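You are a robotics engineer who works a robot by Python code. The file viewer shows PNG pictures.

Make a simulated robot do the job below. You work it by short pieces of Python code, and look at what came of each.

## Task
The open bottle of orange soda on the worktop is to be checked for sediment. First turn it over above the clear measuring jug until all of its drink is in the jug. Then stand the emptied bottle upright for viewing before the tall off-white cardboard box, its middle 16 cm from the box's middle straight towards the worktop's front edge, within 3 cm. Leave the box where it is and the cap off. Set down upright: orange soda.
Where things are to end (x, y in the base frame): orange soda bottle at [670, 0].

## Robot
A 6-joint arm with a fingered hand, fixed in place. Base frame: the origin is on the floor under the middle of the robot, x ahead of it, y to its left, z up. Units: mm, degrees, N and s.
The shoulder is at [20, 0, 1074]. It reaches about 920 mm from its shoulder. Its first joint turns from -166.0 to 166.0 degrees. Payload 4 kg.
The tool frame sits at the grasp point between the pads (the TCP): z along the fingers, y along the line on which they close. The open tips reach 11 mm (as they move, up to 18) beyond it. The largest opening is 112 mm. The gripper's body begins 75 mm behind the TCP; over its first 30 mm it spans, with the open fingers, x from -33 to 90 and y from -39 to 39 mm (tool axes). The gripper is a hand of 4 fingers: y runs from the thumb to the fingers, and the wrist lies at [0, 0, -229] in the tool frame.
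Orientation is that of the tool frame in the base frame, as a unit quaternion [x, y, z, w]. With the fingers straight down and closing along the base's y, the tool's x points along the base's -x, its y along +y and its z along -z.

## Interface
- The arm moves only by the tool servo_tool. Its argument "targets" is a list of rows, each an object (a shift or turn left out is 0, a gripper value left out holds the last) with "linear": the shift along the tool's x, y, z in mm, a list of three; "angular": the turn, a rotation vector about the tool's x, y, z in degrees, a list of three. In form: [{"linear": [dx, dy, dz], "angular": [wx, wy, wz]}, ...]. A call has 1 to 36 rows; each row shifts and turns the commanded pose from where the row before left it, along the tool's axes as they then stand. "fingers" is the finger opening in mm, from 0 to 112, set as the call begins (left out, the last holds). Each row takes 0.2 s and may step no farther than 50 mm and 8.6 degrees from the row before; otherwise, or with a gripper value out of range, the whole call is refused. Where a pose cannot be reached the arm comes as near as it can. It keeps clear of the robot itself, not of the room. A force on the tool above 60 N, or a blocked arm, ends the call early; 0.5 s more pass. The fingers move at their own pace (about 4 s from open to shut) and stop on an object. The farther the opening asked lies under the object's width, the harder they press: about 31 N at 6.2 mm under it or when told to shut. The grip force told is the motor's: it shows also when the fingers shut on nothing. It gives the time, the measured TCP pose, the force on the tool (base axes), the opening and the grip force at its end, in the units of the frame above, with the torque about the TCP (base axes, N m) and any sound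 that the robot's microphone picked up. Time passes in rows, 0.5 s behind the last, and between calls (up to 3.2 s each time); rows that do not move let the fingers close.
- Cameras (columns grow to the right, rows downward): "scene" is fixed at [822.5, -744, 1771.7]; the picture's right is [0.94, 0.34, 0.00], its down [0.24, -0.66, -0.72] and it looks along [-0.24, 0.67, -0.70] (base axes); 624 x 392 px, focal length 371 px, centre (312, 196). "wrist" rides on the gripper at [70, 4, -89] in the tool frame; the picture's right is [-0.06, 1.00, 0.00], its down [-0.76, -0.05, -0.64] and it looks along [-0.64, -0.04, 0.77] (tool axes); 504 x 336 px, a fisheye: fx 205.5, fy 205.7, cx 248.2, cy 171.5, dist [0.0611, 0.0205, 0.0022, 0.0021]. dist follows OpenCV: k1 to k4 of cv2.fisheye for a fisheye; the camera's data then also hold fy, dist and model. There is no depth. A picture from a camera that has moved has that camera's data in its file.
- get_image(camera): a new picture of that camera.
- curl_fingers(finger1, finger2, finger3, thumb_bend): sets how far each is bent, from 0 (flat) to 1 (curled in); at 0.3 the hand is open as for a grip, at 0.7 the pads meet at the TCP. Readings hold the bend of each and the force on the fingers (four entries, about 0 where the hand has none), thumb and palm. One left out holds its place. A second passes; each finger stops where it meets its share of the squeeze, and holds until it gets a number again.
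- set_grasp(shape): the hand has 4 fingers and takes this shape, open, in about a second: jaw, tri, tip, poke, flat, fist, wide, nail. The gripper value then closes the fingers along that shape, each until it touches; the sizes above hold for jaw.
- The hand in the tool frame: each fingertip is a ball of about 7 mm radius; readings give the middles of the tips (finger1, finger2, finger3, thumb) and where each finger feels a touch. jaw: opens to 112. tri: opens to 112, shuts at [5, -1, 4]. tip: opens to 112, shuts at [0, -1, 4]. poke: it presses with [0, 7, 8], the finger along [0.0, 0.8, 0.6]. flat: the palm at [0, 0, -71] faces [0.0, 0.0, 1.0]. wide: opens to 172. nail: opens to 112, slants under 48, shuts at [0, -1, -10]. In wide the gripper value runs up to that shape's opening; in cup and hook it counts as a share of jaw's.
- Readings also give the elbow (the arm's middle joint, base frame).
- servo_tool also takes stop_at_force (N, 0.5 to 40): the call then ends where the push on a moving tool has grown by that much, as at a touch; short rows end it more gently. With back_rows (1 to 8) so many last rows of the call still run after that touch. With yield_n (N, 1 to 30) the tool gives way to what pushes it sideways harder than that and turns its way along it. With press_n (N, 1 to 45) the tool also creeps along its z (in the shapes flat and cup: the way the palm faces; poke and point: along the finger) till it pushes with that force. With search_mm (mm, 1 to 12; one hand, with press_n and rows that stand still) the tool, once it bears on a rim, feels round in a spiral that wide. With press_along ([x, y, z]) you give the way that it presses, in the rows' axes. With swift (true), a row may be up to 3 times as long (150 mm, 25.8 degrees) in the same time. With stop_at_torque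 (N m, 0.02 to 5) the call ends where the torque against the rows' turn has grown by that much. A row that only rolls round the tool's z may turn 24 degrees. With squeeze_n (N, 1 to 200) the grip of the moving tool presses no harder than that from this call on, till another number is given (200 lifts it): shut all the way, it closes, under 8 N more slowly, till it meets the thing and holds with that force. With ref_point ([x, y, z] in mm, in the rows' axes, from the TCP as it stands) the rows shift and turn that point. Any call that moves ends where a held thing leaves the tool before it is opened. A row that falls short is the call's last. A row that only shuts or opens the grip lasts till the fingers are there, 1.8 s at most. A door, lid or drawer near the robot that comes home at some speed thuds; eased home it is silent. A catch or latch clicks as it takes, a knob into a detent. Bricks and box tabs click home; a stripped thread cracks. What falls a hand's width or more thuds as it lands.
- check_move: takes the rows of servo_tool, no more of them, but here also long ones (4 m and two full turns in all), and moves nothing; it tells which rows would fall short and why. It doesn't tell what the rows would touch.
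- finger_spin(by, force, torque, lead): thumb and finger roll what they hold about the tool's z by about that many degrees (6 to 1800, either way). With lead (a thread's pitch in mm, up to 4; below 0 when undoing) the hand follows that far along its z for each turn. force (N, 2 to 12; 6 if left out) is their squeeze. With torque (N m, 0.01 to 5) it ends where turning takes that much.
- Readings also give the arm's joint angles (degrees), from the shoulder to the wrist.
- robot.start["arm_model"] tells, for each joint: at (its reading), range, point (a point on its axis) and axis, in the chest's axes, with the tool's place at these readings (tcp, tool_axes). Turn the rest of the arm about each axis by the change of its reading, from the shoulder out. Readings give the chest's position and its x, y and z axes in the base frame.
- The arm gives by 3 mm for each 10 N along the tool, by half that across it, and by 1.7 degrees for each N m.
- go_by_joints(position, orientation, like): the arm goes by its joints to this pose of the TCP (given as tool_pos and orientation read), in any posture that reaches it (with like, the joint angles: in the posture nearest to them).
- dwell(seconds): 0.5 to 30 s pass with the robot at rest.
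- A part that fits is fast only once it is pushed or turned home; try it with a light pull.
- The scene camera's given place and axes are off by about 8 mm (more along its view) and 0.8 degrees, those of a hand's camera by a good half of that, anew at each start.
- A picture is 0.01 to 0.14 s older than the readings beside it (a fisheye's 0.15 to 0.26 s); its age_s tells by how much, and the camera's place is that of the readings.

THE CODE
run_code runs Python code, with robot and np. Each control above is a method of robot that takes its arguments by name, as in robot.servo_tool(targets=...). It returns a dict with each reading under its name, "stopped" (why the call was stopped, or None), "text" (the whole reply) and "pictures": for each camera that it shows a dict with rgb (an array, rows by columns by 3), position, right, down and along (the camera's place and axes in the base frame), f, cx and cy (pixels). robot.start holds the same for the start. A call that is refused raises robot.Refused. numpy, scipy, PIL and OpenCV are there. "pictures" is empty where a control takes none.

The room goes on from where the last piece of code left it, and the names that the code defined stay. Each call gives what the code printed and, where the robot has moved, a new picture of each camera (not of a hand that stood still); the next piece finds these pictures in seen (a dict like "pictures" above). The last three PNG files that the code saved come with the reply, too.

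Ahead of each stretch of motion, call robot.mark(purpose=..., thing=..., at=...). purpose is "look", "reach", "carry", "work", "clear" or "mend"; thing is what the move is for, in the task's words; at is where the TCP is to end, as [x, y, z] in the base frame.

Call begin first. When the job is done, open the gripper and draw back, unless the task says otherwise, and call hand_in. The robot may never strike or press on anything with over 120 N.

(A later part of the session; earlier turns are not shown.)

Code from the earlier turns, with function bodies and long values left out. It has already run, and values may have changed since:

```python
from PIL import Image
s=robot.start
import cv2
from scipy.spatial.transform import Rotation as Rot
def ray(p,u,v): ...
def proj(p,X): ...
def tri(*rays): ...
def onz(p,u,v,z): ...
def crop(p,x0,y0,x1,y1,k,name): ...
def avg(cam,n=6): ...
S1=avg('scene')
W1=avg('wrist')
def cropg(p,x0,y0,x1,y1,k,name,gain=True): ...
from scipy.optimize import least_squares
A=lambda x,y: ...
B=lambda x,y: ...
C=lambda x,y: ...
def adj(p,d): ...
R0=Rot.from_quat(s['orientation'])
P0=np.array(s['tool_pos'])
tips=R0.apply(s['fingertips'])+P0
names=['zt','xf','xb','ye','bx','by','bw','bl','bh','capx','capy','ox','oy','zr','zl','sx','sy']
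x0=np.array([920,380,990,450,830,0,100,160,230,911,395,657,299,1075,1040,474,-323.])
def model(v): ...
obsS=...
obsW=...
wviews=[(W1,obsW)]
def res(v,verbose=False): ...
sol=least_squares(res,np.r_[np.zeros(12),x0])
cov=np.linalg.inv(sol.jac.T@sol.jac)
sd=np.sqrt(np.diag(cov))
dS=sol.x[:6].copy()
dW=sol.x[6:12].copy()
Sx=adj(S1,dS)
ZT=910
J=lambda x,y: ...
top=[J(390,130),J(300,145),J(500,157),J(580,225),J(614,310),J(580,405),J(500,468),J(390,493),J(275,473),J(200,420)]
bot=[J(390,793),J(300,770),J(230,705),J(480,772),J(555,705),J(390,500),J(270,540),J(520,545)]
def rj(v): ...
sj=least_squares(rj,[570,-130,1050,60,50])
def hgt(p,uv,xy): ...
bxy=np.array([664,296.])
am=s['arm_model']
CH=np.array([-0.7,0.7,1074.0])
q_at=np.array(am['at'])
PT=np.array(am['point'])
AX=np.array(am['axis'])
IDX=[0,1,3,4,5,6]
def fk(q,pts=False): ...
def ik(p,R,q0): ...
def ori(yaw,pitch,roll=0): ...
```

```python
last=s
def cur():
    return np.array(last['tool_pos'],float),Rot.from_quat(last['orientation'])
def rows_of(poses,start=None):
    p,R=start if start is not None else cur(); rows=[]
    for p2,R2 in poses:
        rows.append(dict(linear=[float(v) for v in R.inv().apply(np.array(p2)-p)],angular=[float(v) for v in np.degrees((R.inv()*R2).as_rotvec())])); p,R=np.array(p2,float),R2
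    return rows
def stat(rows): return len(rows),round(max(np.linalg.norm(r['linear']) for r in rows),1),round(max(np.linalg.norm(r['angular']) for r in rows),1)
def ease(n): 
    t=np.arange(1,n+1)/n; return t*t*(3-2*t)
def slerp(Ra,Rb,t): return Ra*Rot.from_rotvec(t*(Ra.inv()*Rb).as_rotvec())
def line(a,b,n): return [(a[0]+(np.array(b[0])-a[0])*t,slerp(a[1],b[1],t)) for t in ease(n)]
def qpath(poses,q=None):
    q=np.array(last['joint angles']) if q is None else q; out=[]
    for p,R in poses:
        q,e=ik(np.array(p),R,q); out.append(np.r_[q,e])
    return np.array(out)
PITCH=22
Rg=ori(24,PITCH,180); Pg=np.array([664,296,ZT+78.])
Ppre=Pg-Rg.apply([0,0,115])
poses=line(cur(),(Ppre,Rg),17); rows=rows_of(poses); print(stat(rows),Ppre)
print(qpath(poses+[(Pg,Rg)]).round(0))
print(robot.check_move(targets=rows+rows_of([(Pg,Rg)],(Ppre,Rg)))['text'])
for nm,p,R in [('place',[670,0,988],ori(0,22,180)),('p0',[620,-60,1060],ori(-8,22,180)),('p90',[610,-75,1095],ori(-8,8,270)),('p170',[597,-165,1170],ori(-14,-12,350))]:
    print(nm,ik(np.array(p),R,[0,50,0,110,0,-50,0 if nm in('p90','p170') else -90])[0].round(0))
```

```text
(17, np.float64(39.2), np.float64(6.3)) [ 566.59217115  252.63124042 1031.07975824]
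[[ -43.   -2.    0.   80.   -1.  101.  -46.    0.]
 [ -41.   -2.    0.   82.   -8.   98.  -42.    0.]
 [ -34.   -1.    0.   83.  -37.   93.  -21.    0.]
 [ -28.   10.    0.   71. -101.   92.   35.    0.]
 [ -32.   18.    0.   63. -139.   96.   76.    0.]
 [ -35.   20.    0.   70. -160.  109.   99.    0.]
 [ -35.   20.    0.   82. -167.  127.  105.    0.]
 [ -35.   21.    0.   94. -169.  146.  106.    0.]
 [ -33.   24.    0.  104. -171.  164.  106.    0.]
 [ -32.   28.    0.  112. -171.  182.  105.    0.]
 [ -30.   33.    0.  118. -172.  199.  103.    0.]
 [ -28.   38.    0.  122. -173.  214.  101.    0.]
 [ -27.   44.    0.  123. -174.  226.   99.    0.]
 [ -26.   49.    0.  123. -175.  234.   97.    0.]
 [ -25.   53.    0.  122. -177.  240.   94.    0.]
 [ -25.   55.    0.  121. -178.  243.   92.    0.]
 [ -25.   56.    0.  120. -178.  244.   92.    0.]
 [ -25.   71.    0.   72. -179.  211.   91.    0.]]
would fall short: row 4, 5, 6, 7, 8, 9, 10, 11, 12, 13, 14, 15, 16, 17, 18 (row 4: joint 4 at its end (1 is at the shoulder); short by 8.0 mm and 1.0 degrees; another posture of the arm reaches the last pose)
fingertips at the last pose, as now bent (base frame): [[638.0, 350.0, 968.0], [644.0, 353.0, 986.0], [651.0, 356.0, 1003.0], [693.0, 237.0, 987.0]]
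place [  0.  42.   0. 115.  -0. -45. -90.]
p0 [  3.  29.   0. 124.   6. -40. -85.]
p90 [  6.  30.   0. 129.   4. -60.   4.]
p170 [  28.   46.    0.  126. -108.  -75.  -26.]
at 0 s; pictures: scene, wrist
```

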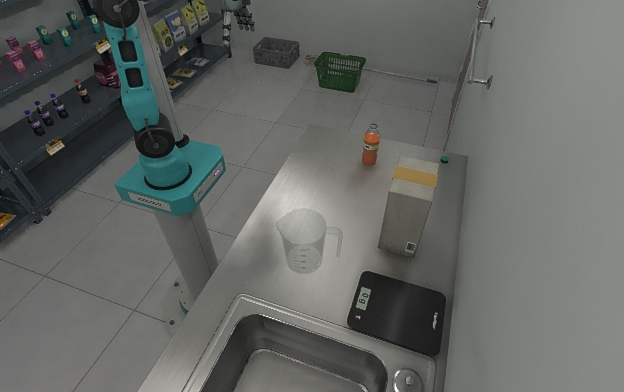

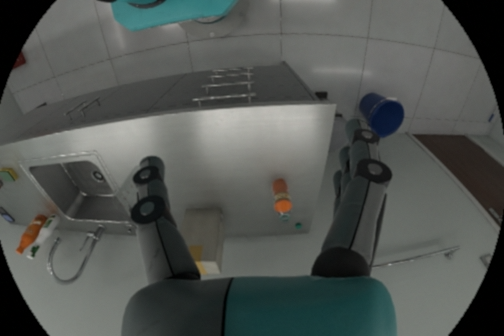

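```python
q0=np.array(last['joint angles']); qpre,e=ik(Ppre,Rg,[-24,40,0,120,0,-45,-90]); print(qpre.round(1),e)
for t in np.linspace(0,1,11):
    p,R=fk(q0+(qpre-q0)*t); print(round(t,1),p.round(0),R.apply([0,0,1]).round(2),(p+R.apply([90,0,-75])).round(0))
```

```text
[-25.5  32.6   0.  124.9   2.  -45.5 -88. ] 6.730966409993422e-13
0.0 [ 245.  216. 1336.] [ 0.  0. -1.] [ 155.  216. 1411.]
0.1 [ 298.  249. 1295.] [ 0.09  0.08 -0.99] [ 202.  240. 1361.]
0.2 [ 349.  275. 1254.] [ 0.18  0.15 -0.97] [ 247.  259. 1310.]
0.3 [ 396.  294. 1215.] [ 0.28  0.21 -0.94] [ 290.  271. 1258.]
0.4 [ 439.  305. 1177.] [ 0.38  0.26 -0.89] [ 330.  277. 1207.]
0.5 [ 477.  309. 1143.] [ 0.47  0.3  -0.83] [ 365.  277. 1158.]
0.6 [ 509.  307. 1112.] [ 0.56  0.34 -0.76] [ 397.  272. 1112.]
0.7 [ 534.  300. 1085.] [ 0.65  0.36 -0.67] [ 424.  262. 1070.]
0.8 [ 552.  288. 1062.] [ 0.72  0.37 -0.58] [ 445.  248. 1033.]
0.9 [ 563.  272. 1044.] [ 0.79  0.38 -0.48] [ 462.  231. 1001.]
1.0 [ 567.  253. 1031.] [ 0.85  0.38 -0.37] [472. 211. 976.]
at 0 s; pictures: none, as the robot has not moved
```

```python
robot.mark(purpose='reach',thing='orange soda bottle',at=[float(v) for v in Pg])
last=robot.go_by_joints(position=[float(v) for v in Ppre],orientation=[float(v) for v in Rg.as_quat()],like=[float(v) for v in qpre])
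print(last['text'])
S2=avg('scene',4);W2=avg('wrist',4)
cropg(W2,0,0,504,336,3,'a.png');cropg(S2,230,70,420,220,7,'b.png')
```

```text
time_s: 3.6
tool_pos: [566.8, 252.5, 1031.2]
orientation: [-0.172, 0.811, 0.117, 0.546]
force: [0.2, 0.0, 0.1]
ft_torque: [-0.03, -0.01, -0.01]
grip_width: 112.0
finger_force: 0.0
shape: jaw
bend: [0.3, 0.3, 0.3, 0.3]
finger forces: [0.0, 0.0, 0.0, 0.0, 0.0, 0.1]
fingertips: [[19.1, 61.7, 5.2], [0.7, 61.8, 5.2], [-19.3, 61.4, 4.7], [0.3, -63.8, 3.5]]
joint angles: [-25.8, 32.5, 0.0, 124.9, 2.6, -45.3, -87.4]
elbow: [237.7, 105.2, 1381.3]
chest position: [-0.7, 0.7, 1074.0]
chest axes: [[1.0, 0.0, 0.0], [0.0, 1.0, 0.0], [0.0, 0.0, 1.0]]
at 4 s; pictures: scene, wrist, a.png, b.png
```

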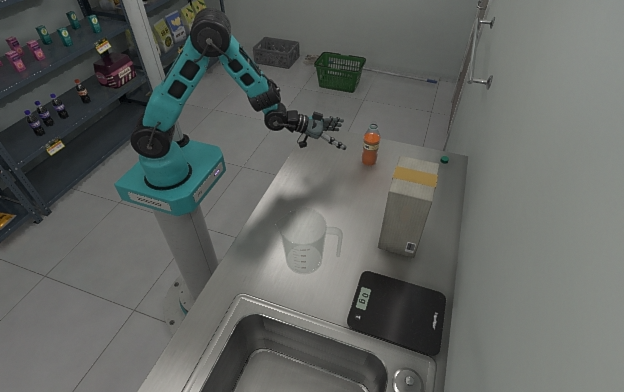

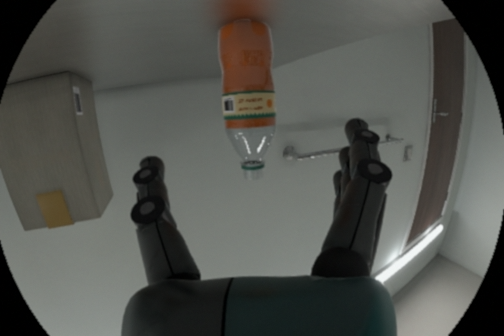

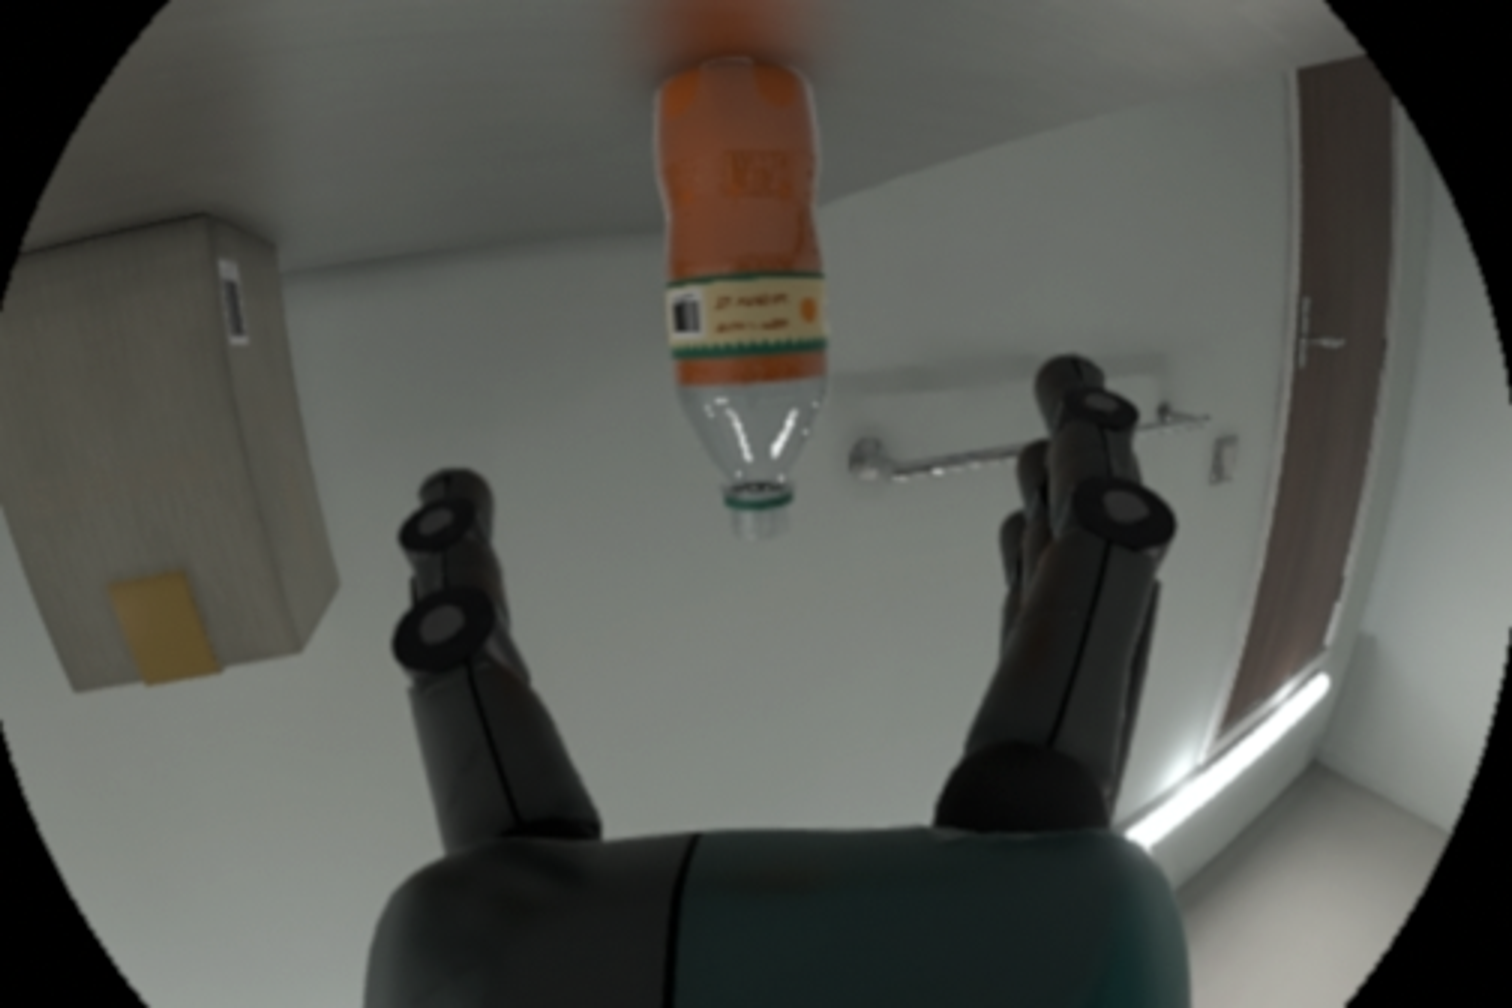

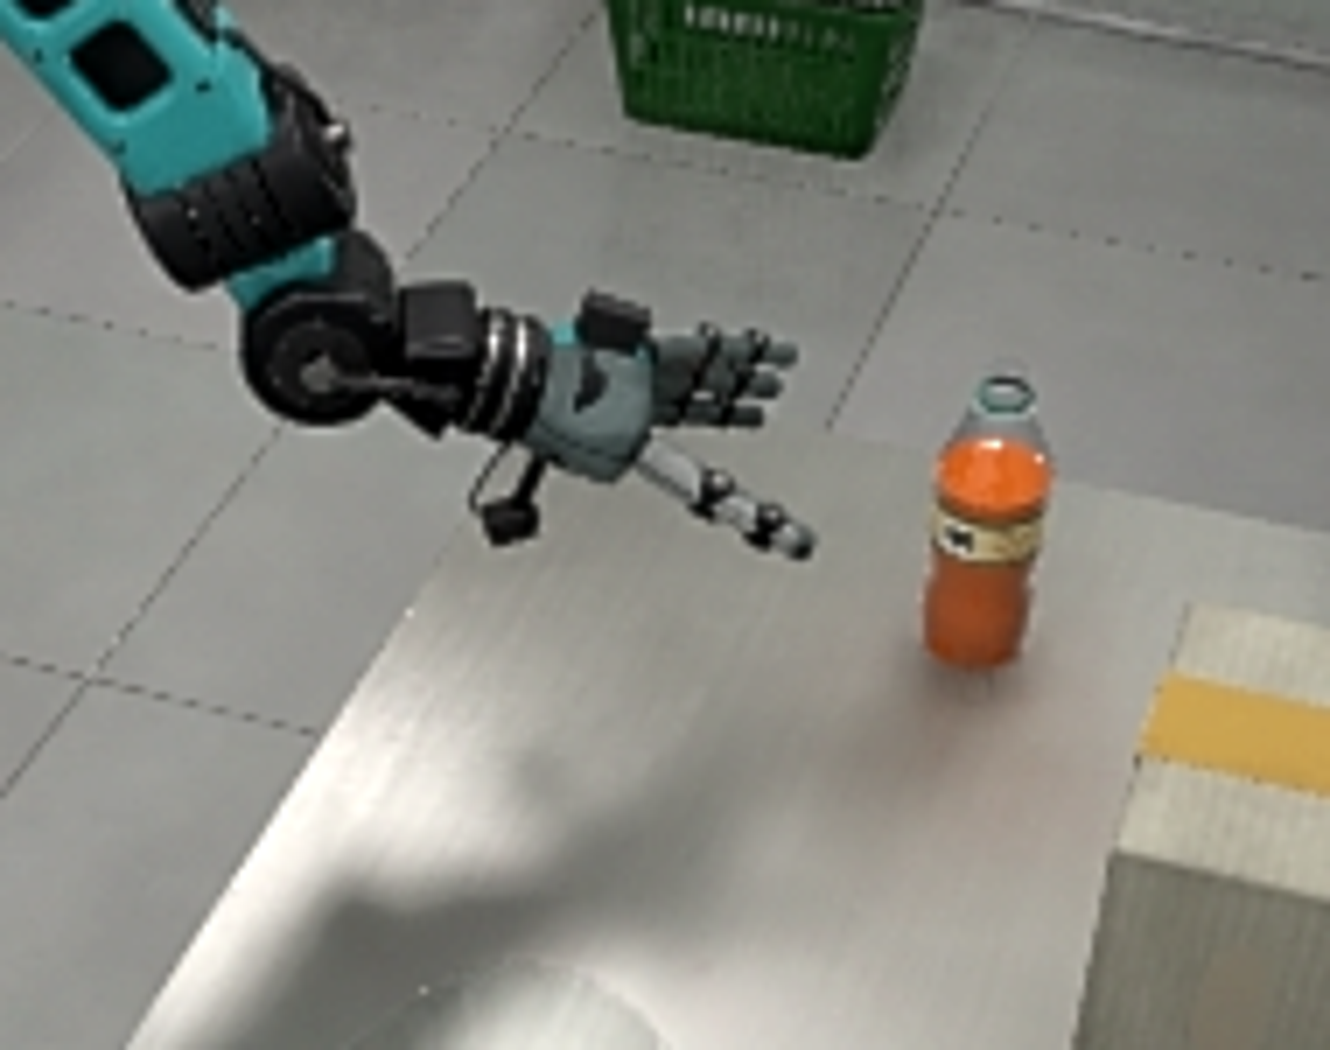

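```python
T=lambda x,y:(x/3,y/3)
D=lambda x,y:(230+x/7,70+y/7)
wviews=[(W1,obsW),(W2,dict(ring=T(759,496),bff=T(205,214),bfb=T(275,246),tff=T(301,651),tfb=T(340,585),tnf=T(76,692)))]
p,R=cur(); tips2=R.apply(last['fingertips'])+p
extra=[(tips2[1],D(768,384)),(tips2[2],D(783,353)),(tips2[3],D(797,541))]
def res2(v):
    Sx=adj(S1,v[:6]); return np.r_[res(v),np.concatenate([(proj(Sx,X)-uv)/0.6 for X,uv in extra])]
sol=least_squares(res2,sol.x); res(sol.x,True); print(res2(sol.x)[-6:])
cov=np.linalg.inv(sol.jac.T@sol.jac); sd=np.sqrt(np.diag(cov))
print(sol.x[:12].round(2)); print({n:(float(round(a,1)),float(round(b,1))) for n,a,b in zip(names,sol.x[12:],sd[12:])})
dS=sol.x[:6].copy(); dW=sol.x[6:12].copy(); g,m=model(sol.x[12:])
Sx=adj(S1,dS); W2x=adj(W2,dW); ZT=g['zt']; bxy=np.array([g['ox'],g['oy']])
for n,uv in dict(mL=T(733,532),mR=T(789,529),liqL=T(678,386),liqR=T(826,376),labtL=T(671,355),labtR=T(828,345),labbL=T(666,284),labbR=T(825,274),wL=T(666,220),wR=T(815,212),bL=T(655,150),bR=T(819,145),fL=T(668,80),fR=T(803,73)).items(): print(n,hgt(W2x,uv,bxy))
print('front foot',onz(W2x,*T(730,57),ZT))
sj=least_squares(rj,sj.x);print(sj.x.round(1))
```

```text
S cf [-0.13 -0.3 ]
S cb [-0.11 -0.62]
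S tff [ 0.5  -0.25]
S tfb [-0.24  0.31]
S tnb [ 0.13 -0.07]
S tnf [ 0.17 -0.11]
S bnf [0.09 0.21]
S bnb [-0.01 -0.13]
S cap [-0.09 -0.09]
S ring [-0.1   0.22]
S liq [-0.08  0.01]
S sink [-0.72 -0.17]
W cf [-0.09  0.05]
W cb [-0.75  0.7 ]
W tff [-0.68 -0.5 ]
W tfb [ 0.37 -0.03]
W bff [ 0.64 -0.36]
W bnf [-0.44 -0.64]
W cap [-0.06  0.35]
W ring [0.17 0.42]
W liq [-0.27  0.07]
W sink [0.73 1.42]
W ring [ 0.13 -0.04]
W bff [-0.5 -0.1]
W bfb [-0.43 -0.74]
W tff [0.37 0.26]
W tfb [ 0.39 -0.65]
W tnf [0.08 0.08]
tips [[ 0.1   0.06]
 [-0.13  0.33]
 [-0.1   0.06]
 [ 0.57  0.99]]
edge [ 382.1 -621.6  914.3]
edge [ 380.8 -355.4  914.3]
edge [382.4  15.5 914.3]
[0.27881302 1.06048914 0.58023239 0.8084856  0.8814339  0.29871422]
[ 0.6   0.64  0.4  -0.83 -0.    0.18 -0.93 -0.19 -5.93 -0.19 -0.38  0.14]
{'zt': (914.3, 2.3), 'xf': (382.0, 1.6), 'xb': (999.3, 2.3), 'ye': (446.0, 3.2), 'bx': (832.4, 1.2), 'by': (-2.1, 1.9), 'bw': (102.4, 0.8), 'bl': (145.2, 1.0), 'bh': (226.1, 1.1), 'capx': (919.8, 2.1), 'capy': (385.4, 3.2), 'ox': (665.7, 1.2), 'oy': (293.1, 2.4), 'zr': (1063.5, 1.9), 'zl': (1018.1, 2.3), 'sx': (477.9, 1.7), 'sy': (-338.8, 2.2)}
mL (np.float64(162.8), -10.9)
mR (np.float64(163.0), 10.6)
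liqL (np.float64(105.8), -26.7)
liqR (np.float64(105.5), 26.4)
labtL (np.float64(94.6), -28.3)
labtR (np.float64(94.5), 27.5)
labbL (np.float64(69.6), -28.0)
labbR (np.float64(69.7), 27.6)
wL (np.float64(47.3), -26.3)
wR (np.float64(47.9), 25.4)
bL (np.float64(22.3), -28.4)
bR (np.float64(24.4), 28.1)
fL (np.float64(-3.0), -22.3)
fR (np.float64(-2.1), 24.4)
front foot [642.8 283.3 914.3]
[ 596.8 -183.6 1060.5   58.5   49.1]
at 4 s; pictures: none, as the robot has not moved
```

```python
def run(poses,**kw):
    global last
    rows=rows_of(poses); last=robot.servo_tool(targets=rows,**kw); return last
def brief():
    print({k:last.get(k) for k in ['stopped','time_s','tool_pos','force','ft_torque','grip_width','finger_force','finger forces','joint angles']})
Pg=np.array([665.7,293.1,993.])+2*np.array([np.cos(np.radians(24)),np.sin(np.radians(24)),0])
robot.mark(purpose='reach',thing='orange soda bottle',at=[float(v) for v in Pg])
run(line(cur(),(Pg,Rg),7),fingers=80); brief()
if last['stopped'] is None and np.linalg.norm(last['force'])<3:
    Z=dict(linear=[0,0,0],angular=[0,0,0])
    last=robot.servo_tool(targets=[Z],fingers=0,squeeze_n=16)
print(last['text'])
S3=avg('scene',3);W3=avg('wrist',3)
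cropg(W3,0,0,504,336,3,'a.png');cropg(S3,260,80,420,200,8,'b.png')
```

```text
{'stopped': None, 'time_s': 5.4, 'tool_pos': [668.3, 293.4, 993.1], 'force': [0.7, 0.1, -0.5], 'ft_torque': [0.02, -0.02, -0.01], 'grip_width': 78.3, 'finger_force': 0.1, 'finger forces': [0.1, 0.0, 0.0, 0.1, 0.0, 0.1], 'joint angles': [-24.8, 46.5, 0.0, 101.1, 1.1, -35.5, -88.9]}
time_s: 7.8
tool_pos: [668.0, 293.8, 993.5]
orientation: [-0.172, 0.812, 0.116, 0.546]
force: [1.1, -0.1, 0.0]
mean force: [0.02, 0.13, 0.16]
ft_torque: [0.0, 0.01, 0.03]
grip_width: 46.7
finger_force: 16.2
shape: jaw
bend: [0.51, 0.53, 0.55, 0.53]
finger forces: [3.8, 5.0, 6.2, 0.0, 13.8, 0.1]
fingertips: [[19.7, 32.3, 4.2], [0.0, 30.8, 4.1], [-18.7, 28.2, 3.0], [-0.1, -30.5, 2.4]]
touch: [[18.7, 28.4, 3.6], [1.0, 25.6, 2.5], [-18.8, 24.7, 2.7], [-0.5, -26.8, -2.5]]
joint angles: [-24.9, 46.5, 0.0, 101.2, 1.2, -35.5, -88.9]
elbow: [300.4, 127.7, 1317.5]
joints allow a turn about the tool's z of: [260.0, -80.0]
chest position: [-0.7, 0.7, 1074.0]
chest axes: [[1.0, 0.0, 0.0], [0.0, 1.0, 0.0], [0.0, 0.0, 1.0]]
at 8 s; pictures: scene, wrist, a.png, b.png
```

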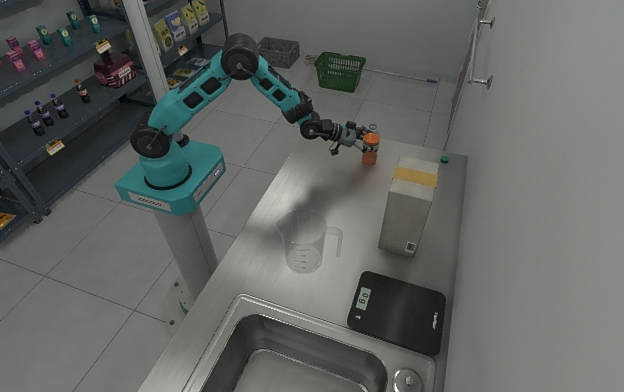

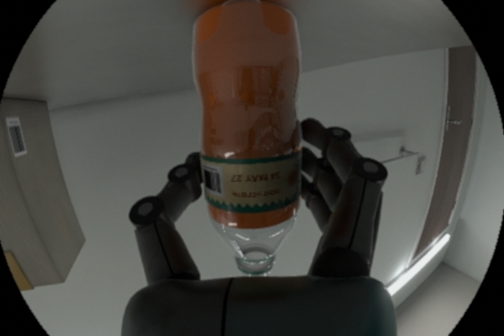

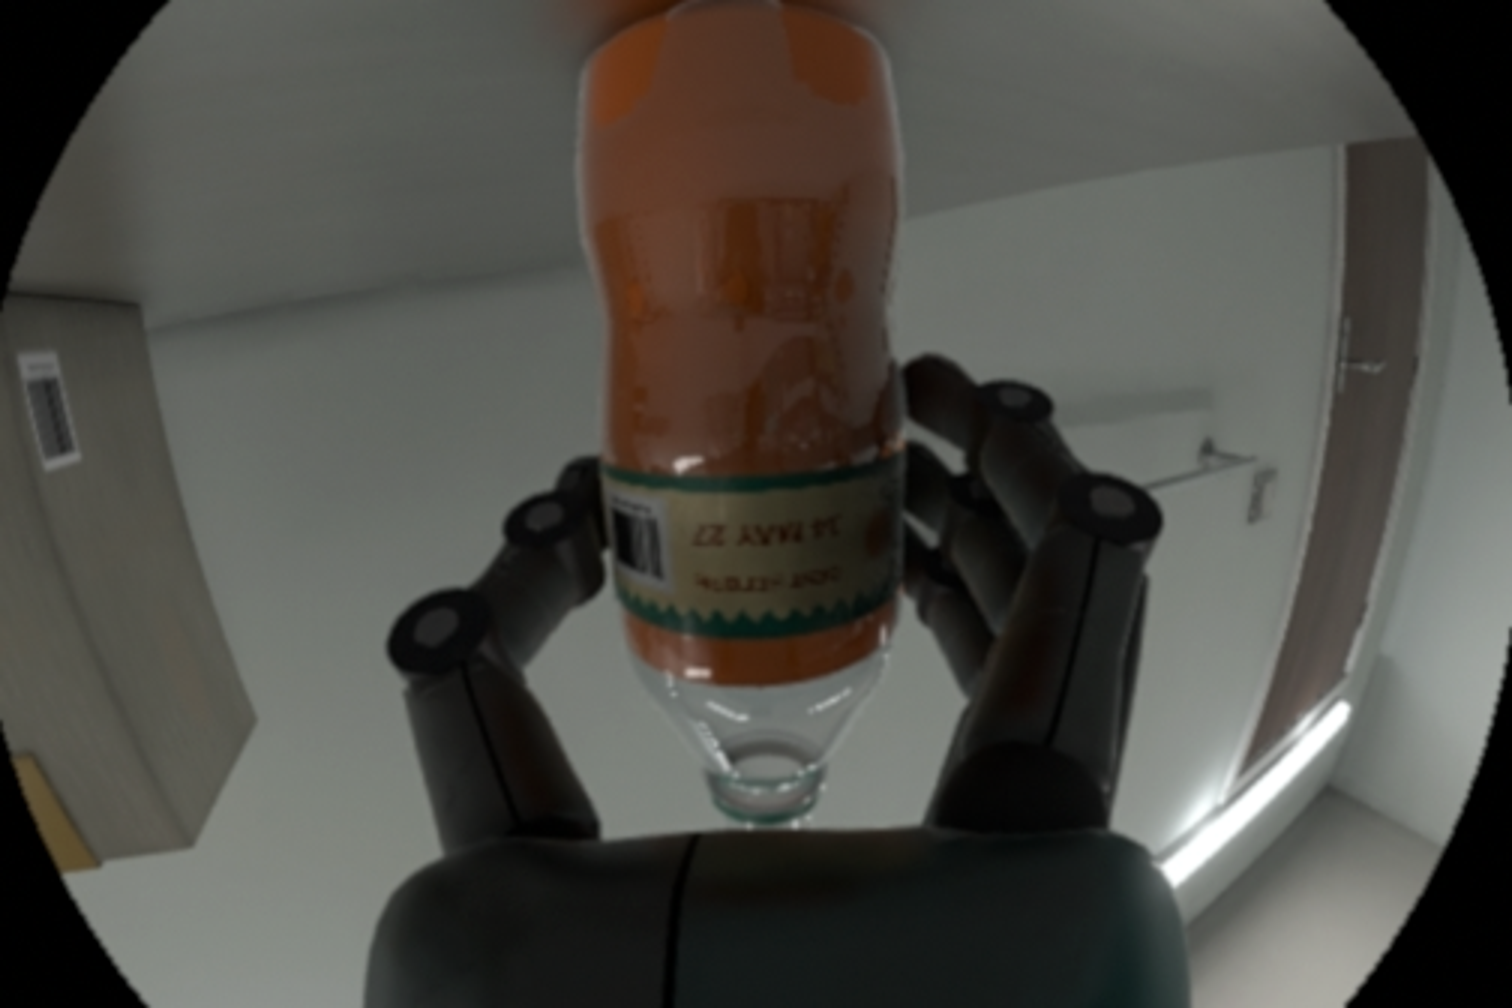

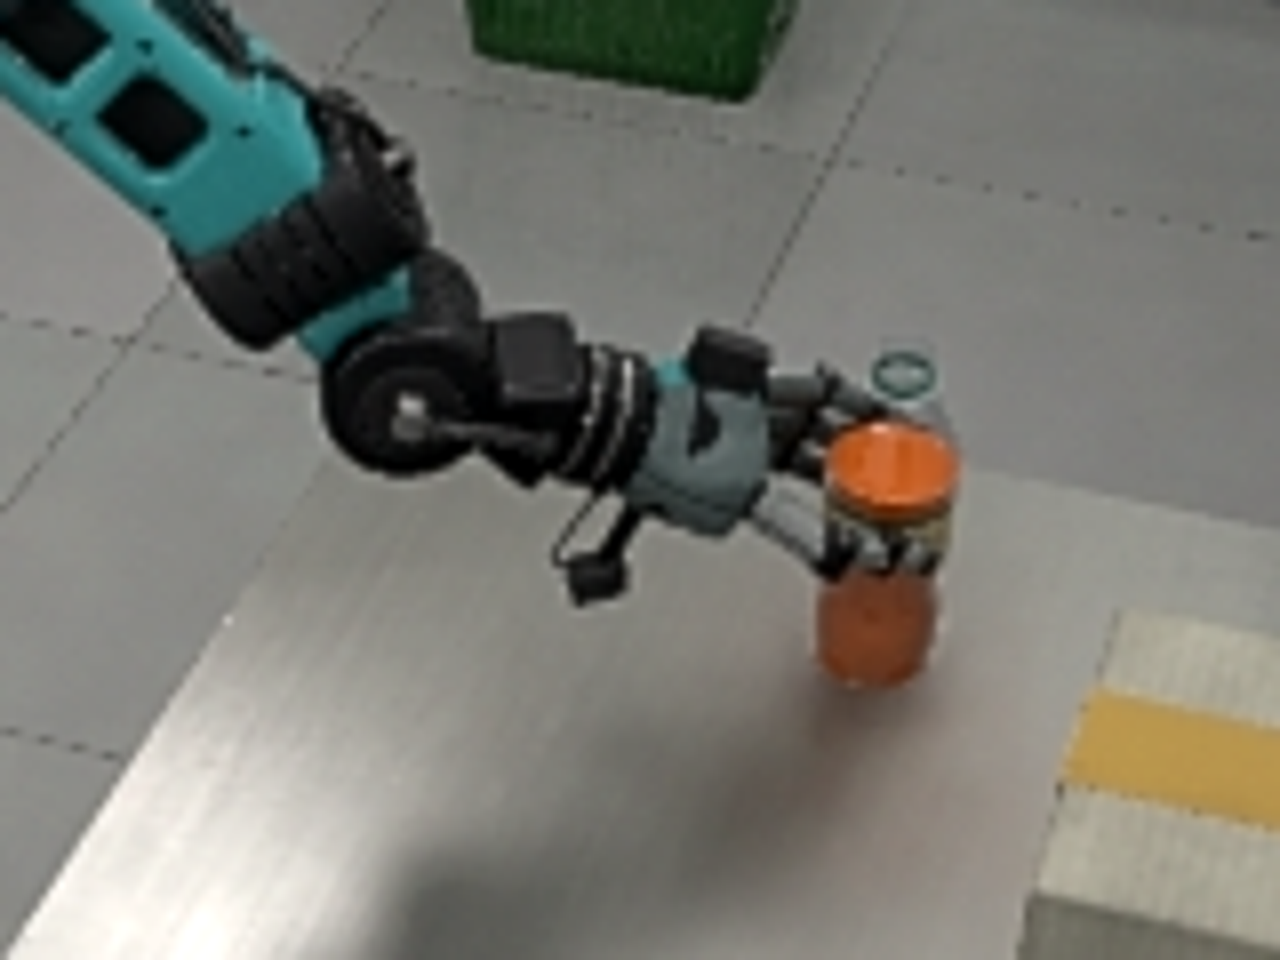

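```python
from scipy.interpolate import PchipInterpolator as PI
Pgr,Rgr=cur()
a_t=Rgr.inv().apply([0,0,1]); m_t=Rgr.inv().apply(np.r_[bxy,ZT+164]-Pgr); b_t=m_t-164*a_t
W3x=adj(W3,dW); print('ring pred',proj(W3x,np.r_[bxy,g['zr']])*3,'seen ~ (766,793)')
JC=sj.x[:2].copy(); JZ=sj.x[2]; JR=58.5
ph=[0,5,22,35,47,60,70,95,106,120,135,145,150,164]; pr=[22,25,28.3,28,25.7,27,28,28,26.6,22,15,12,14,12]
# volume left versus tilt
gx,gy,gz=np.meshgrid(np.arange(-28,28.1,1),np.arange(-28,28.1,1),np.arange(0.5,164,1)); ins=np.hypot(gx,gy)<np.minimum(np.interp(gz,ph,pr)-0.7,np.where(gz>143,10.5,99))
X,Zz=gx[ins],gz[ins]; print('ml',(Zz<105).sum()/1000)
for th in range(55,126,5):
    t=np.radians(th); print(th,round(((Zz*np.cos(t)-X*np.sin(t))<164*np.cos(t)-10.5*np.sin(t)).sum()/1000),end=' | ')
e1=np.array([0,1,0.]);e1-=a_t*(e1@a_t);e1/=np.linalg.norm(e1);e2=np.cross(a_t,e1)
BP=np.array([b_t+a_t*h+np.interp(h,ph,pr)*(np.cos(a)*e1+np.sin(a)*e2) for h in np.arange(0,165,4) for a in np.linspace(0,2*np.pi,24,endpoint=False)])
HP=np.array([[x,y,z] for x in(-10,0,10) for y,z in[(-40,10),(-45,-15),(-58,-35),(-45,-70)]]+[[x,y,z] for x in(-29,0,29) for y,z in[(40,10),(50,-15),(58,-35),(45,-70)]]+[[x,y,z] for x in(-45,0,33) for y in(-40,0,40) for z in(-75,-115,-160,-230)]+[[x,y,z] for x in(60,90) for y in(-15,20) for z in(-75,-110)])
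JP=np.array([[JC[0]+r*np.cos(a),JC[1]+r*np.sin(a),z] for z,r in zip(np.linspace(ZT,JZ,20),np.linspace(49,JR,20)) for a in np.linspace(0,2*np.pi,90)]+[[528,-200,JZ]]+[[JC[0]+r*.966,JC[1]+r*.26,JZ-5] for r in range(60,105,5)])
from scipy.spatial import cKDTree
JT=cKDTree(JP)
def clear(p,R): return round(JT.query(R.apply(BP)+p)[0].min(),1),round(JT.query(R.apply(HP)+p)[0].min(),1)
kr=[0,30,50,65,80,95,110,130,155,178]
kd=[115,68,40,26,23,22,20,14,6,2]
kh=[105,88,72,58,46,37,29,20,14,12]
kp=[22,22,21,19,16,13,10,5,-2,-7]
ky=[-6,-6,-6,-7,-7.5,-8,-9,-11,-14.5,-17.5]
def pour(roll):
    R=ori(float(PI(kr,ky)(roll)),float(PI(kr,kp)(roll)),180+roll); a=R.apply(a_t)
    az=np.radians(-120); u=np.array([np.cos(az),np.sin(az)])
    if roll>45: u=a[:2]/np.linalg.norm(a[:2])
    mth=np.r_[JC-u*float(PI(kr,kd)(roll)),JZ+float(PI(kr,kh)(roll))]
    return mth-R.apply(m_t),R
print()
q=np.array([5,30,0,120,0,-45,-90.])
for r in [50,55,60,65,70,75,80,90,100,110,120,130,145,160,178]:
    p,R=pour(r);q,e=ik(p,R,q);a=R.apply(a_t)
    print(r,'tilt',round(np.degrees(np.arccos(a[2]))),'az',round(np.degrees(np.arctan2(a[1],a[0]))),p.round(0),clear(p,R),q.round(0))
```

```text
ring pred [774.35879819 779.4914102 ] seen ~ (766,793)
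ml 231.405
55 279 | 60 275 | 65 266 | 70 252 | 75 228 | 80 183 | 85 125 | 90 68 | 95 22 | 100 3 | 105 0 | 110 0 | 115 0 | 120 0 | 125 0 | 
50 tilt 46 az -107 [ 629.  -88. 1073.] (np.float64(12.2), np.float64(2.6)) [ 11.  29.   0. 121.  -5. -39. -45.]
55 tilt 51 az -109 [ 631.  -90. 1074.] (np.float64(10.3), np.float64(3.8)) [ 11.  29.   0. 121.  -5. -39. -40.]
60 tilt 56 az -111 [ 634.  -92. 1075.] (np.float64(8.6), np.float64(4.5)) [ 11.  29.   0. 121.  -5. -40. -34.]
65 tilt 60 az -112 [ 637.  -92. 1076.] (np.float64(8.4), np.float64(8.2)) [ 10.  30.   0. 120.  -4. -41. -29.]
70 tilt 65 az -114 [ 640.  -92. 1078.] (np.float64(9.2), np.float64(12.8)) [ 10.  30.   0. 120.  -3. -42. -23.]
75 tilt 70 az -115 [ 643.  -91. 1081.] (np.float64(10.7), np.float64(16.9)) [  9.  30.   0. 120.  -3. -43. -18.]
80 tilt 75 az -117 [ 646.  -91. 1084.] (np.float64(12.2), np.float64(14.8)) [  9.  31.   0. 119.  -2. -44. -12.]
90 tilt 85 az -119 [ 651.  -92. 1092.] (np.float64(15.0), np.float64(13.9)) [  9.  31.   0. 119.  -1. -46.  -1.]
100 tilt 94 az -122 [ 655.  -95. 1100.] (np.float64(17.9), np.float64(15.1)) [  9.  31.   0. 118.  -1. -47.   9.]
110 tilt 104 az -125 [ 657. -101. 1109.] (np.float64(20.1), np.float64(16.8)) [  9.  31.   0. 118.  -0. -49.  20.]
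120 tilt 114 az -128 [ 658. -110. 1118.] (np.float64(22.2), np.float64(17.8)) [ 10.  31.   0. 118.   0. -51.  30.]
130 tilt 124 az -132 [ 655. -122. 1127.] (np.float64(25.5), np.float64(19.0)) [ 11.  31.   0. 118.   0. -54.  40.]
145 tilt 139 az -139 [ 648. -142. 1139.] (np.float64(33.2), np.float64(22.4)) [ 12.  31.   0. 119.   1. -60.  56.]
160 tilt 153 az -151 [ 637. -163. 1148.] (np.float64(40.1), np.float64(28.7)) [ 14.  32.   0. 120.   2. -65.  72.]
178 tilt 165 az 170 [ 623. -188. 1154.] (np.float64(44.8), np.float64(38.0)) [ 17.  33.   0. 122.   1. -71.  89.]
at 8 s; pictures: none, as the robot has not moved
```

```python
kd=[125,80,50,32,24,22,20,14,6,2]
kh=[115,99,85,70,54,43,33,24,17,14]
for r in [45,50,55,60,65,70,80,90,100,110,130]: print(r,clear(*pour(r)),end=';')
R_A=45
PA,RA=pour(R_A); p0,R0_=cur()
ctrl=np.array([p0,p0+[0,0,85],PA+[10,150,5],PA])
def bez(c,t): return (1-t)**3*c[0]+3*t*(1-t)**2*c[1]+3*t*t*(1-t)*c[2]+t**3*c[3]
def ss(t,a,b): t=np.clip((t-a)/(b-a),0,1); return t*t*(3-2*t)
N=22; poses=[]
for i,t in enumerate(ease(N)):
    u=(i+1)/N
    poses.append((bez(ctrl,t),ori(24+(-6-24)*ss(u,0.12,0.95),22+(float(PI(kr,kp)(R_A))-22)*ss(u,.5,1),180+R_A*ss(u,0.5,1))))
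rows=rows_of(poses);print(stat(rows),min(min(clear(*x)) for x in poses)); print(qpath(poses).round(0)[::3])
ck=robot.check_move(targets=rows)['text'];print(ck)
if 'would fall short' not in ck:
    robot.mark(purpose='carry',thing='orange soda bottle',at=[float(v) for v in PA])
    run(poses); print(last['text'])
    S4=avg('scene',4);W4=avg('wrist',6)
    cropg(W4,0,0,504,336,3,'a.png');cropg(S4,240,140,400,290,8,'b.png')
```

```text
45 (np.float64(29.6), np.float64(6.4));50 (np.float64(28.2), np.float64(9.4));55 (np.float64(25.7), np.float64(9.3));60 (np.float64(23.1), np.float64(10.5));65 (np.float64(21.3), np.float64(12.2));70 (np.float64(20.1), np.float64(15.0));80 (np.float64(19.3), np.float64(22.5));90 (np.float64(21.2), np.float64(19.4));100 (np.float64(22.7), np.float64(18.7));110 (np.float64(23.9), np.float64(19.4));130 (np.float64(29.5), np.float64(22.1));(22, np.float64(32.8), np.float64(7.0)) 6.4
[[-25.  46.   0. 101.   1. -36. -89.   0.]
 [-24.  44.   0. 102.   1. -34. -89.   0.]
 [-23.  40.   0. 104.   4. -32. -86.   0.]
 [-19.  34.   0. 109.   6. -31. -84.   0.]
 [-11.  30.   0. 115.   6. -33. -81.   0.]
 [ -2.  28.   0. 118.   3. -34. -68.   0.]
 [  6.  28.   0. 118.  -1. -35. -54.   0.]
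 [  9.  28.   0. 118.  -3. -35. -48.   0.]]
every row is in reach
fingertips at the last pose, as now bent (base frame): [[653.0, -45.0, 1093.0], [656.0, -60.0, 1104.0], [658.0, -76.0, 1115.0], [635.0, -102.0, 1064.0]]
time_s: 12.6
tool_pos: [642.1, -82.2, 1084.8]
orientation: [0.355, 0.744, 0.188, 0.534]
force: [-0.7, 0.2, -2.4]
ft_torque: [-0.04, 0.02, -0.02]
grip_width: 46.4
finger_force: 15.7
shape: jaw
bend: [0.52, 0.53, 0.55, 0.53]
finger forces: [4.0, 5.2, 6.6, 0.1, 16.1, 0.0]
fingertips: [[18.5, 32.2, 4.7], [-0.2, 29.1, 3.4], [-19.3, 26.7, 5.4], [-0.1, -30.5, 2.4]]
touch: [[19.1, 28.1, 4.4], [0.7, 25.9, 3.0], [-18.2, 23.3, 2.5], [0.5, -28.2, -2.3]]
joint angles: [8.8, 28.2, 0.0, 118.4, -3.1, -35.5, -47.9]
elbow: [232.8, -34.2, 1399.1]
joints allow a turn about the tool's z of: [220.0, -120.0]
chest position: [-0.7, 0.7, 1074.0]
chest axes: [[1.0, 0.0, 0.0], [0.0, 1.0, 0.0], [0.0, 0.0, 1.0]]
at 13 s; pictures: scene, wrist, a.png, b.png
```

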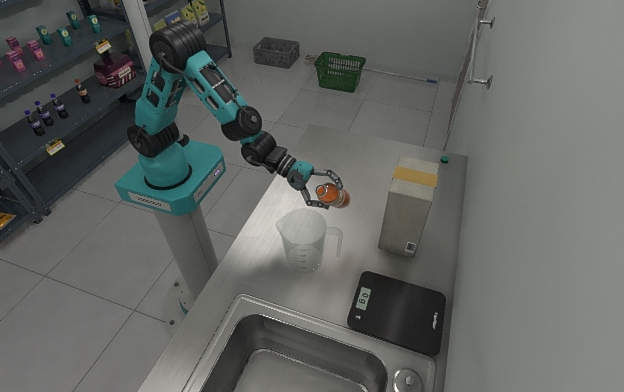

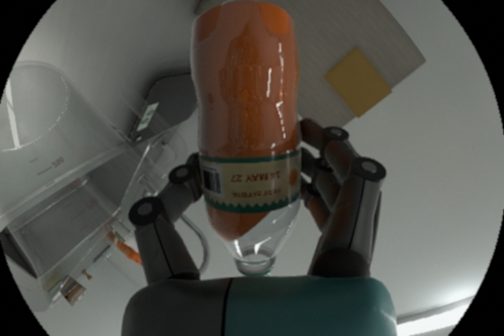

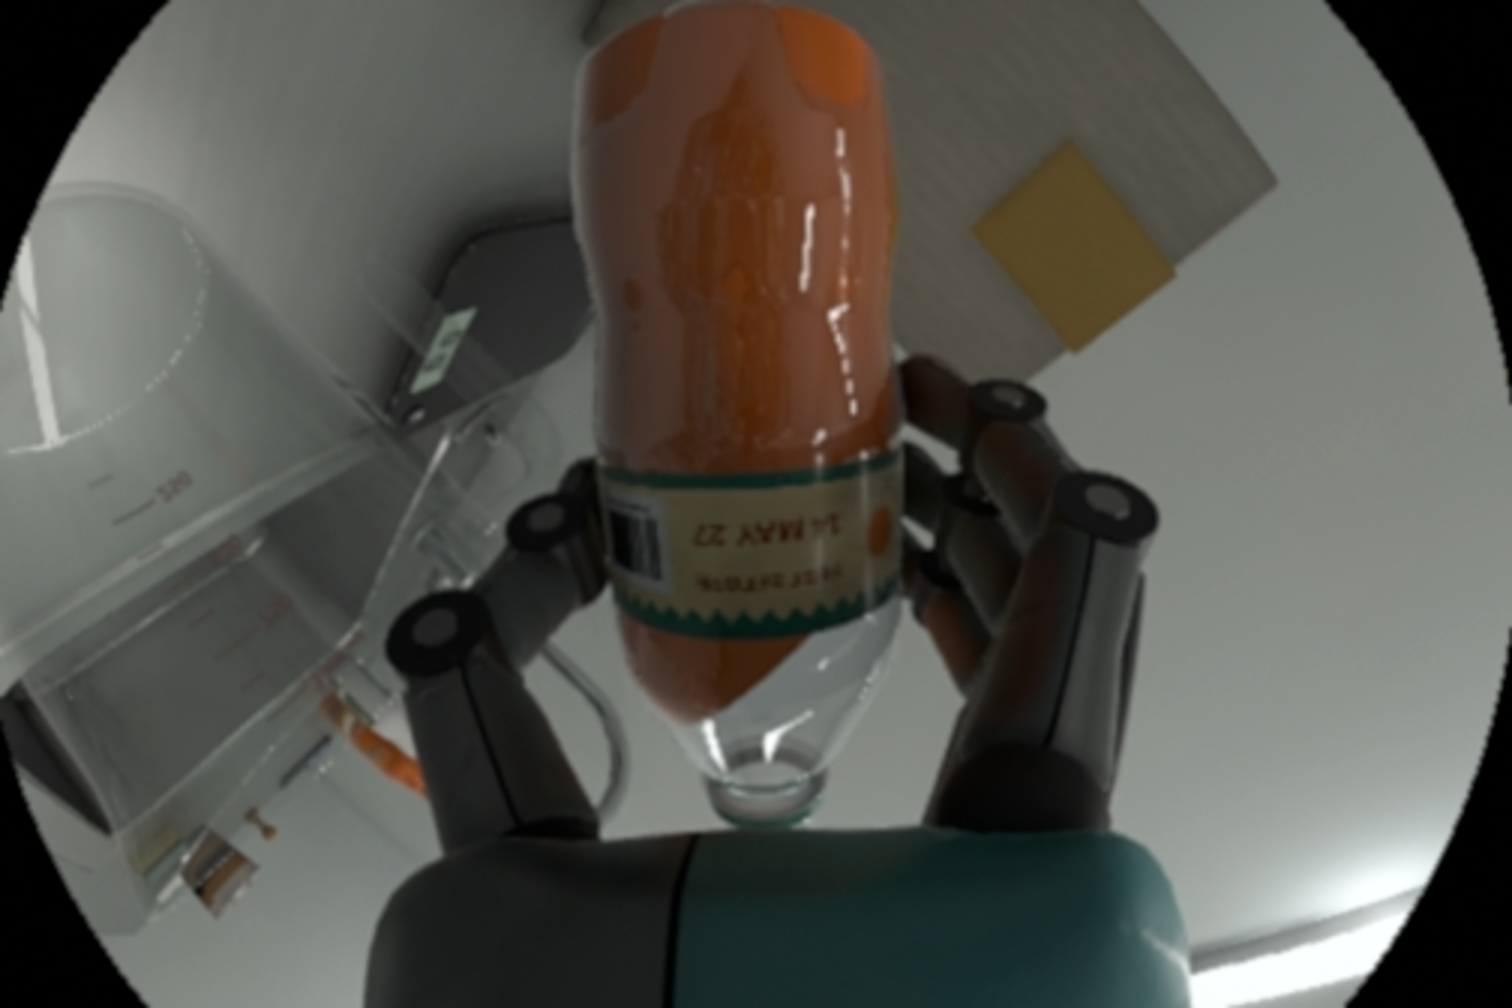

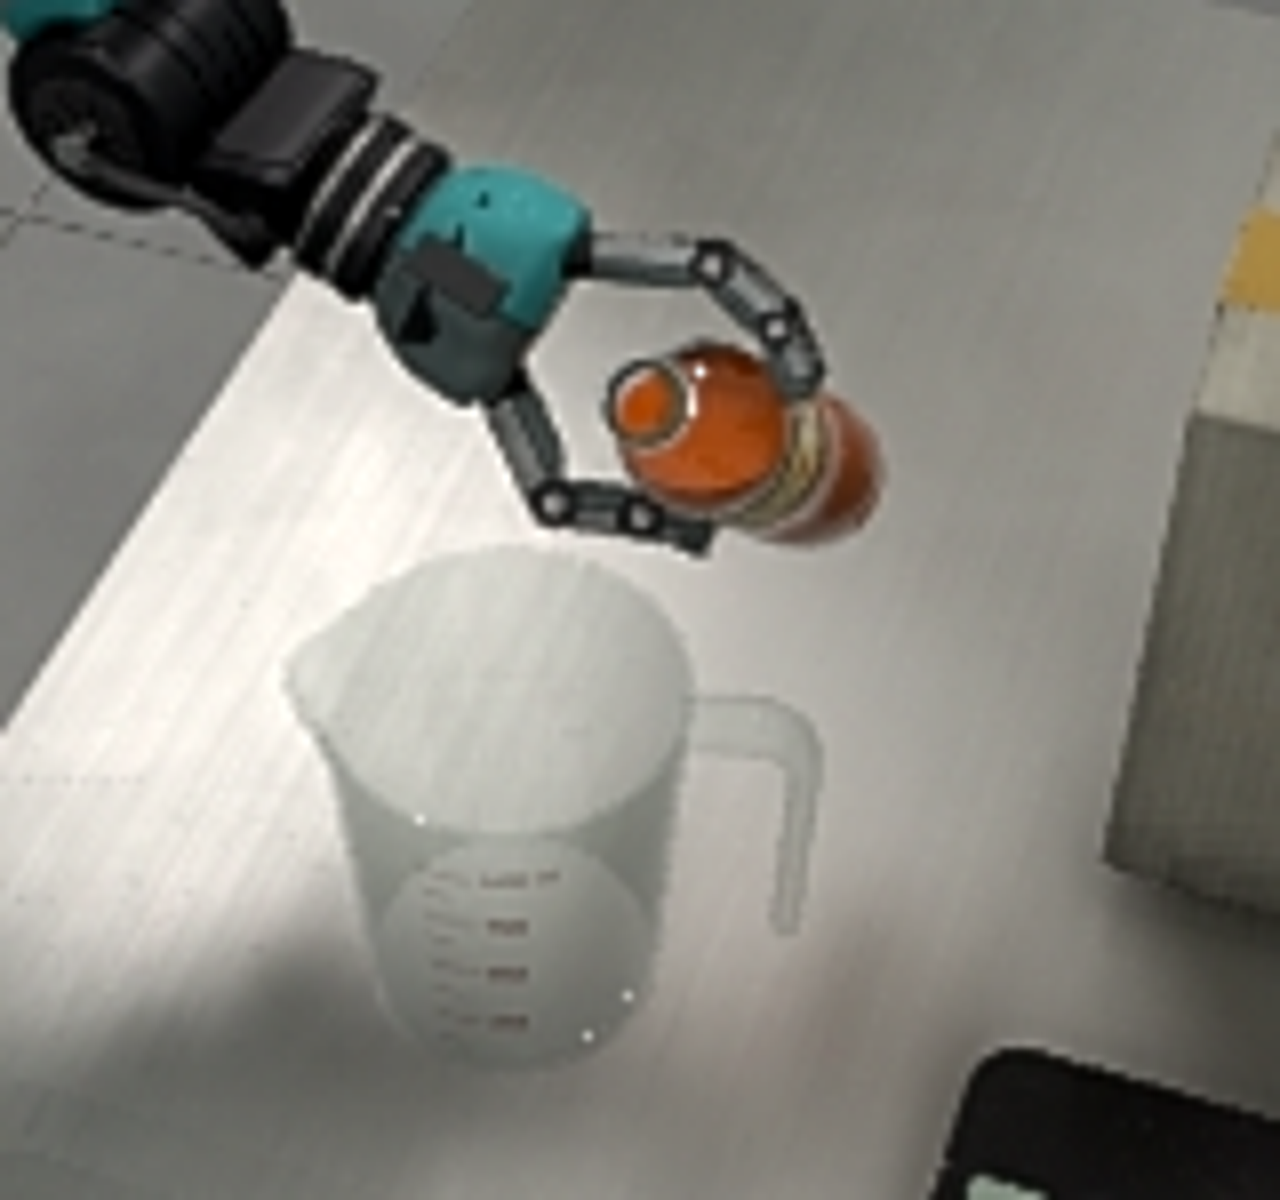

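```python
def circ(c,r,n=[0,0,1]):
    n=np.array(n,float);a=np.cross(n,[1,0.3,0.1]);a/=np.linalg.norm(a);b=np.cross(n,a)
    return np.array([np.array(c)+r*(np.cos(t)*a+np.sin(t)*b) for t in np.linspace(0,2*np.pi,40)])
def over(p,box,k,curves,name):
    x0,y0,x1,y1=box; a=p['rgb'][y0:y1,x0:x1].astype(float);lo,hi=np.percentile(a,0.5),np.percentile(a,99.8); a=np.clip((a-lo)/(hi-lo)*255,0,255).astype(np.uint8)
    im=cv2.resize(a,None,fx=k,fy=k,interpolation=cv2.INTER_CUBIC)
    for c in curves:
        for u,v in proj(p,c): cv2.circle(im,(int((u-x0)*k),int((v-y0)*k)),2,(0,80,255),-1)
    Image.fromarray(im).save(name)
p,R=cur(); a=R.apply(a_t); M=p+R.apply(m_t)
cv=[circ(np.r_[JC,JZ],JR),circ(np.r_[JC,ZT+2],49),circ(M-15*a,13.5,a),circ(M,11,a)]
over(adj(W4,dW),(0,30,300,336),4,cv,'a.png');over(adj(S4,dS),(240,140,400,290),7,cv,'b.png')
print('ring',M-15*a,tri(ray(adj(S4,dS),240+648/8,140+404/8),ray(adj(W4,dW),765/3,797/3)))
```

```text
ring [ 627.04535398 -125.54507129 1137.42073229] (array([ 623.5, -127.6, 1140. ]), [0.2, 0.2])
at 13 s; pictures: a.png, b.png
```

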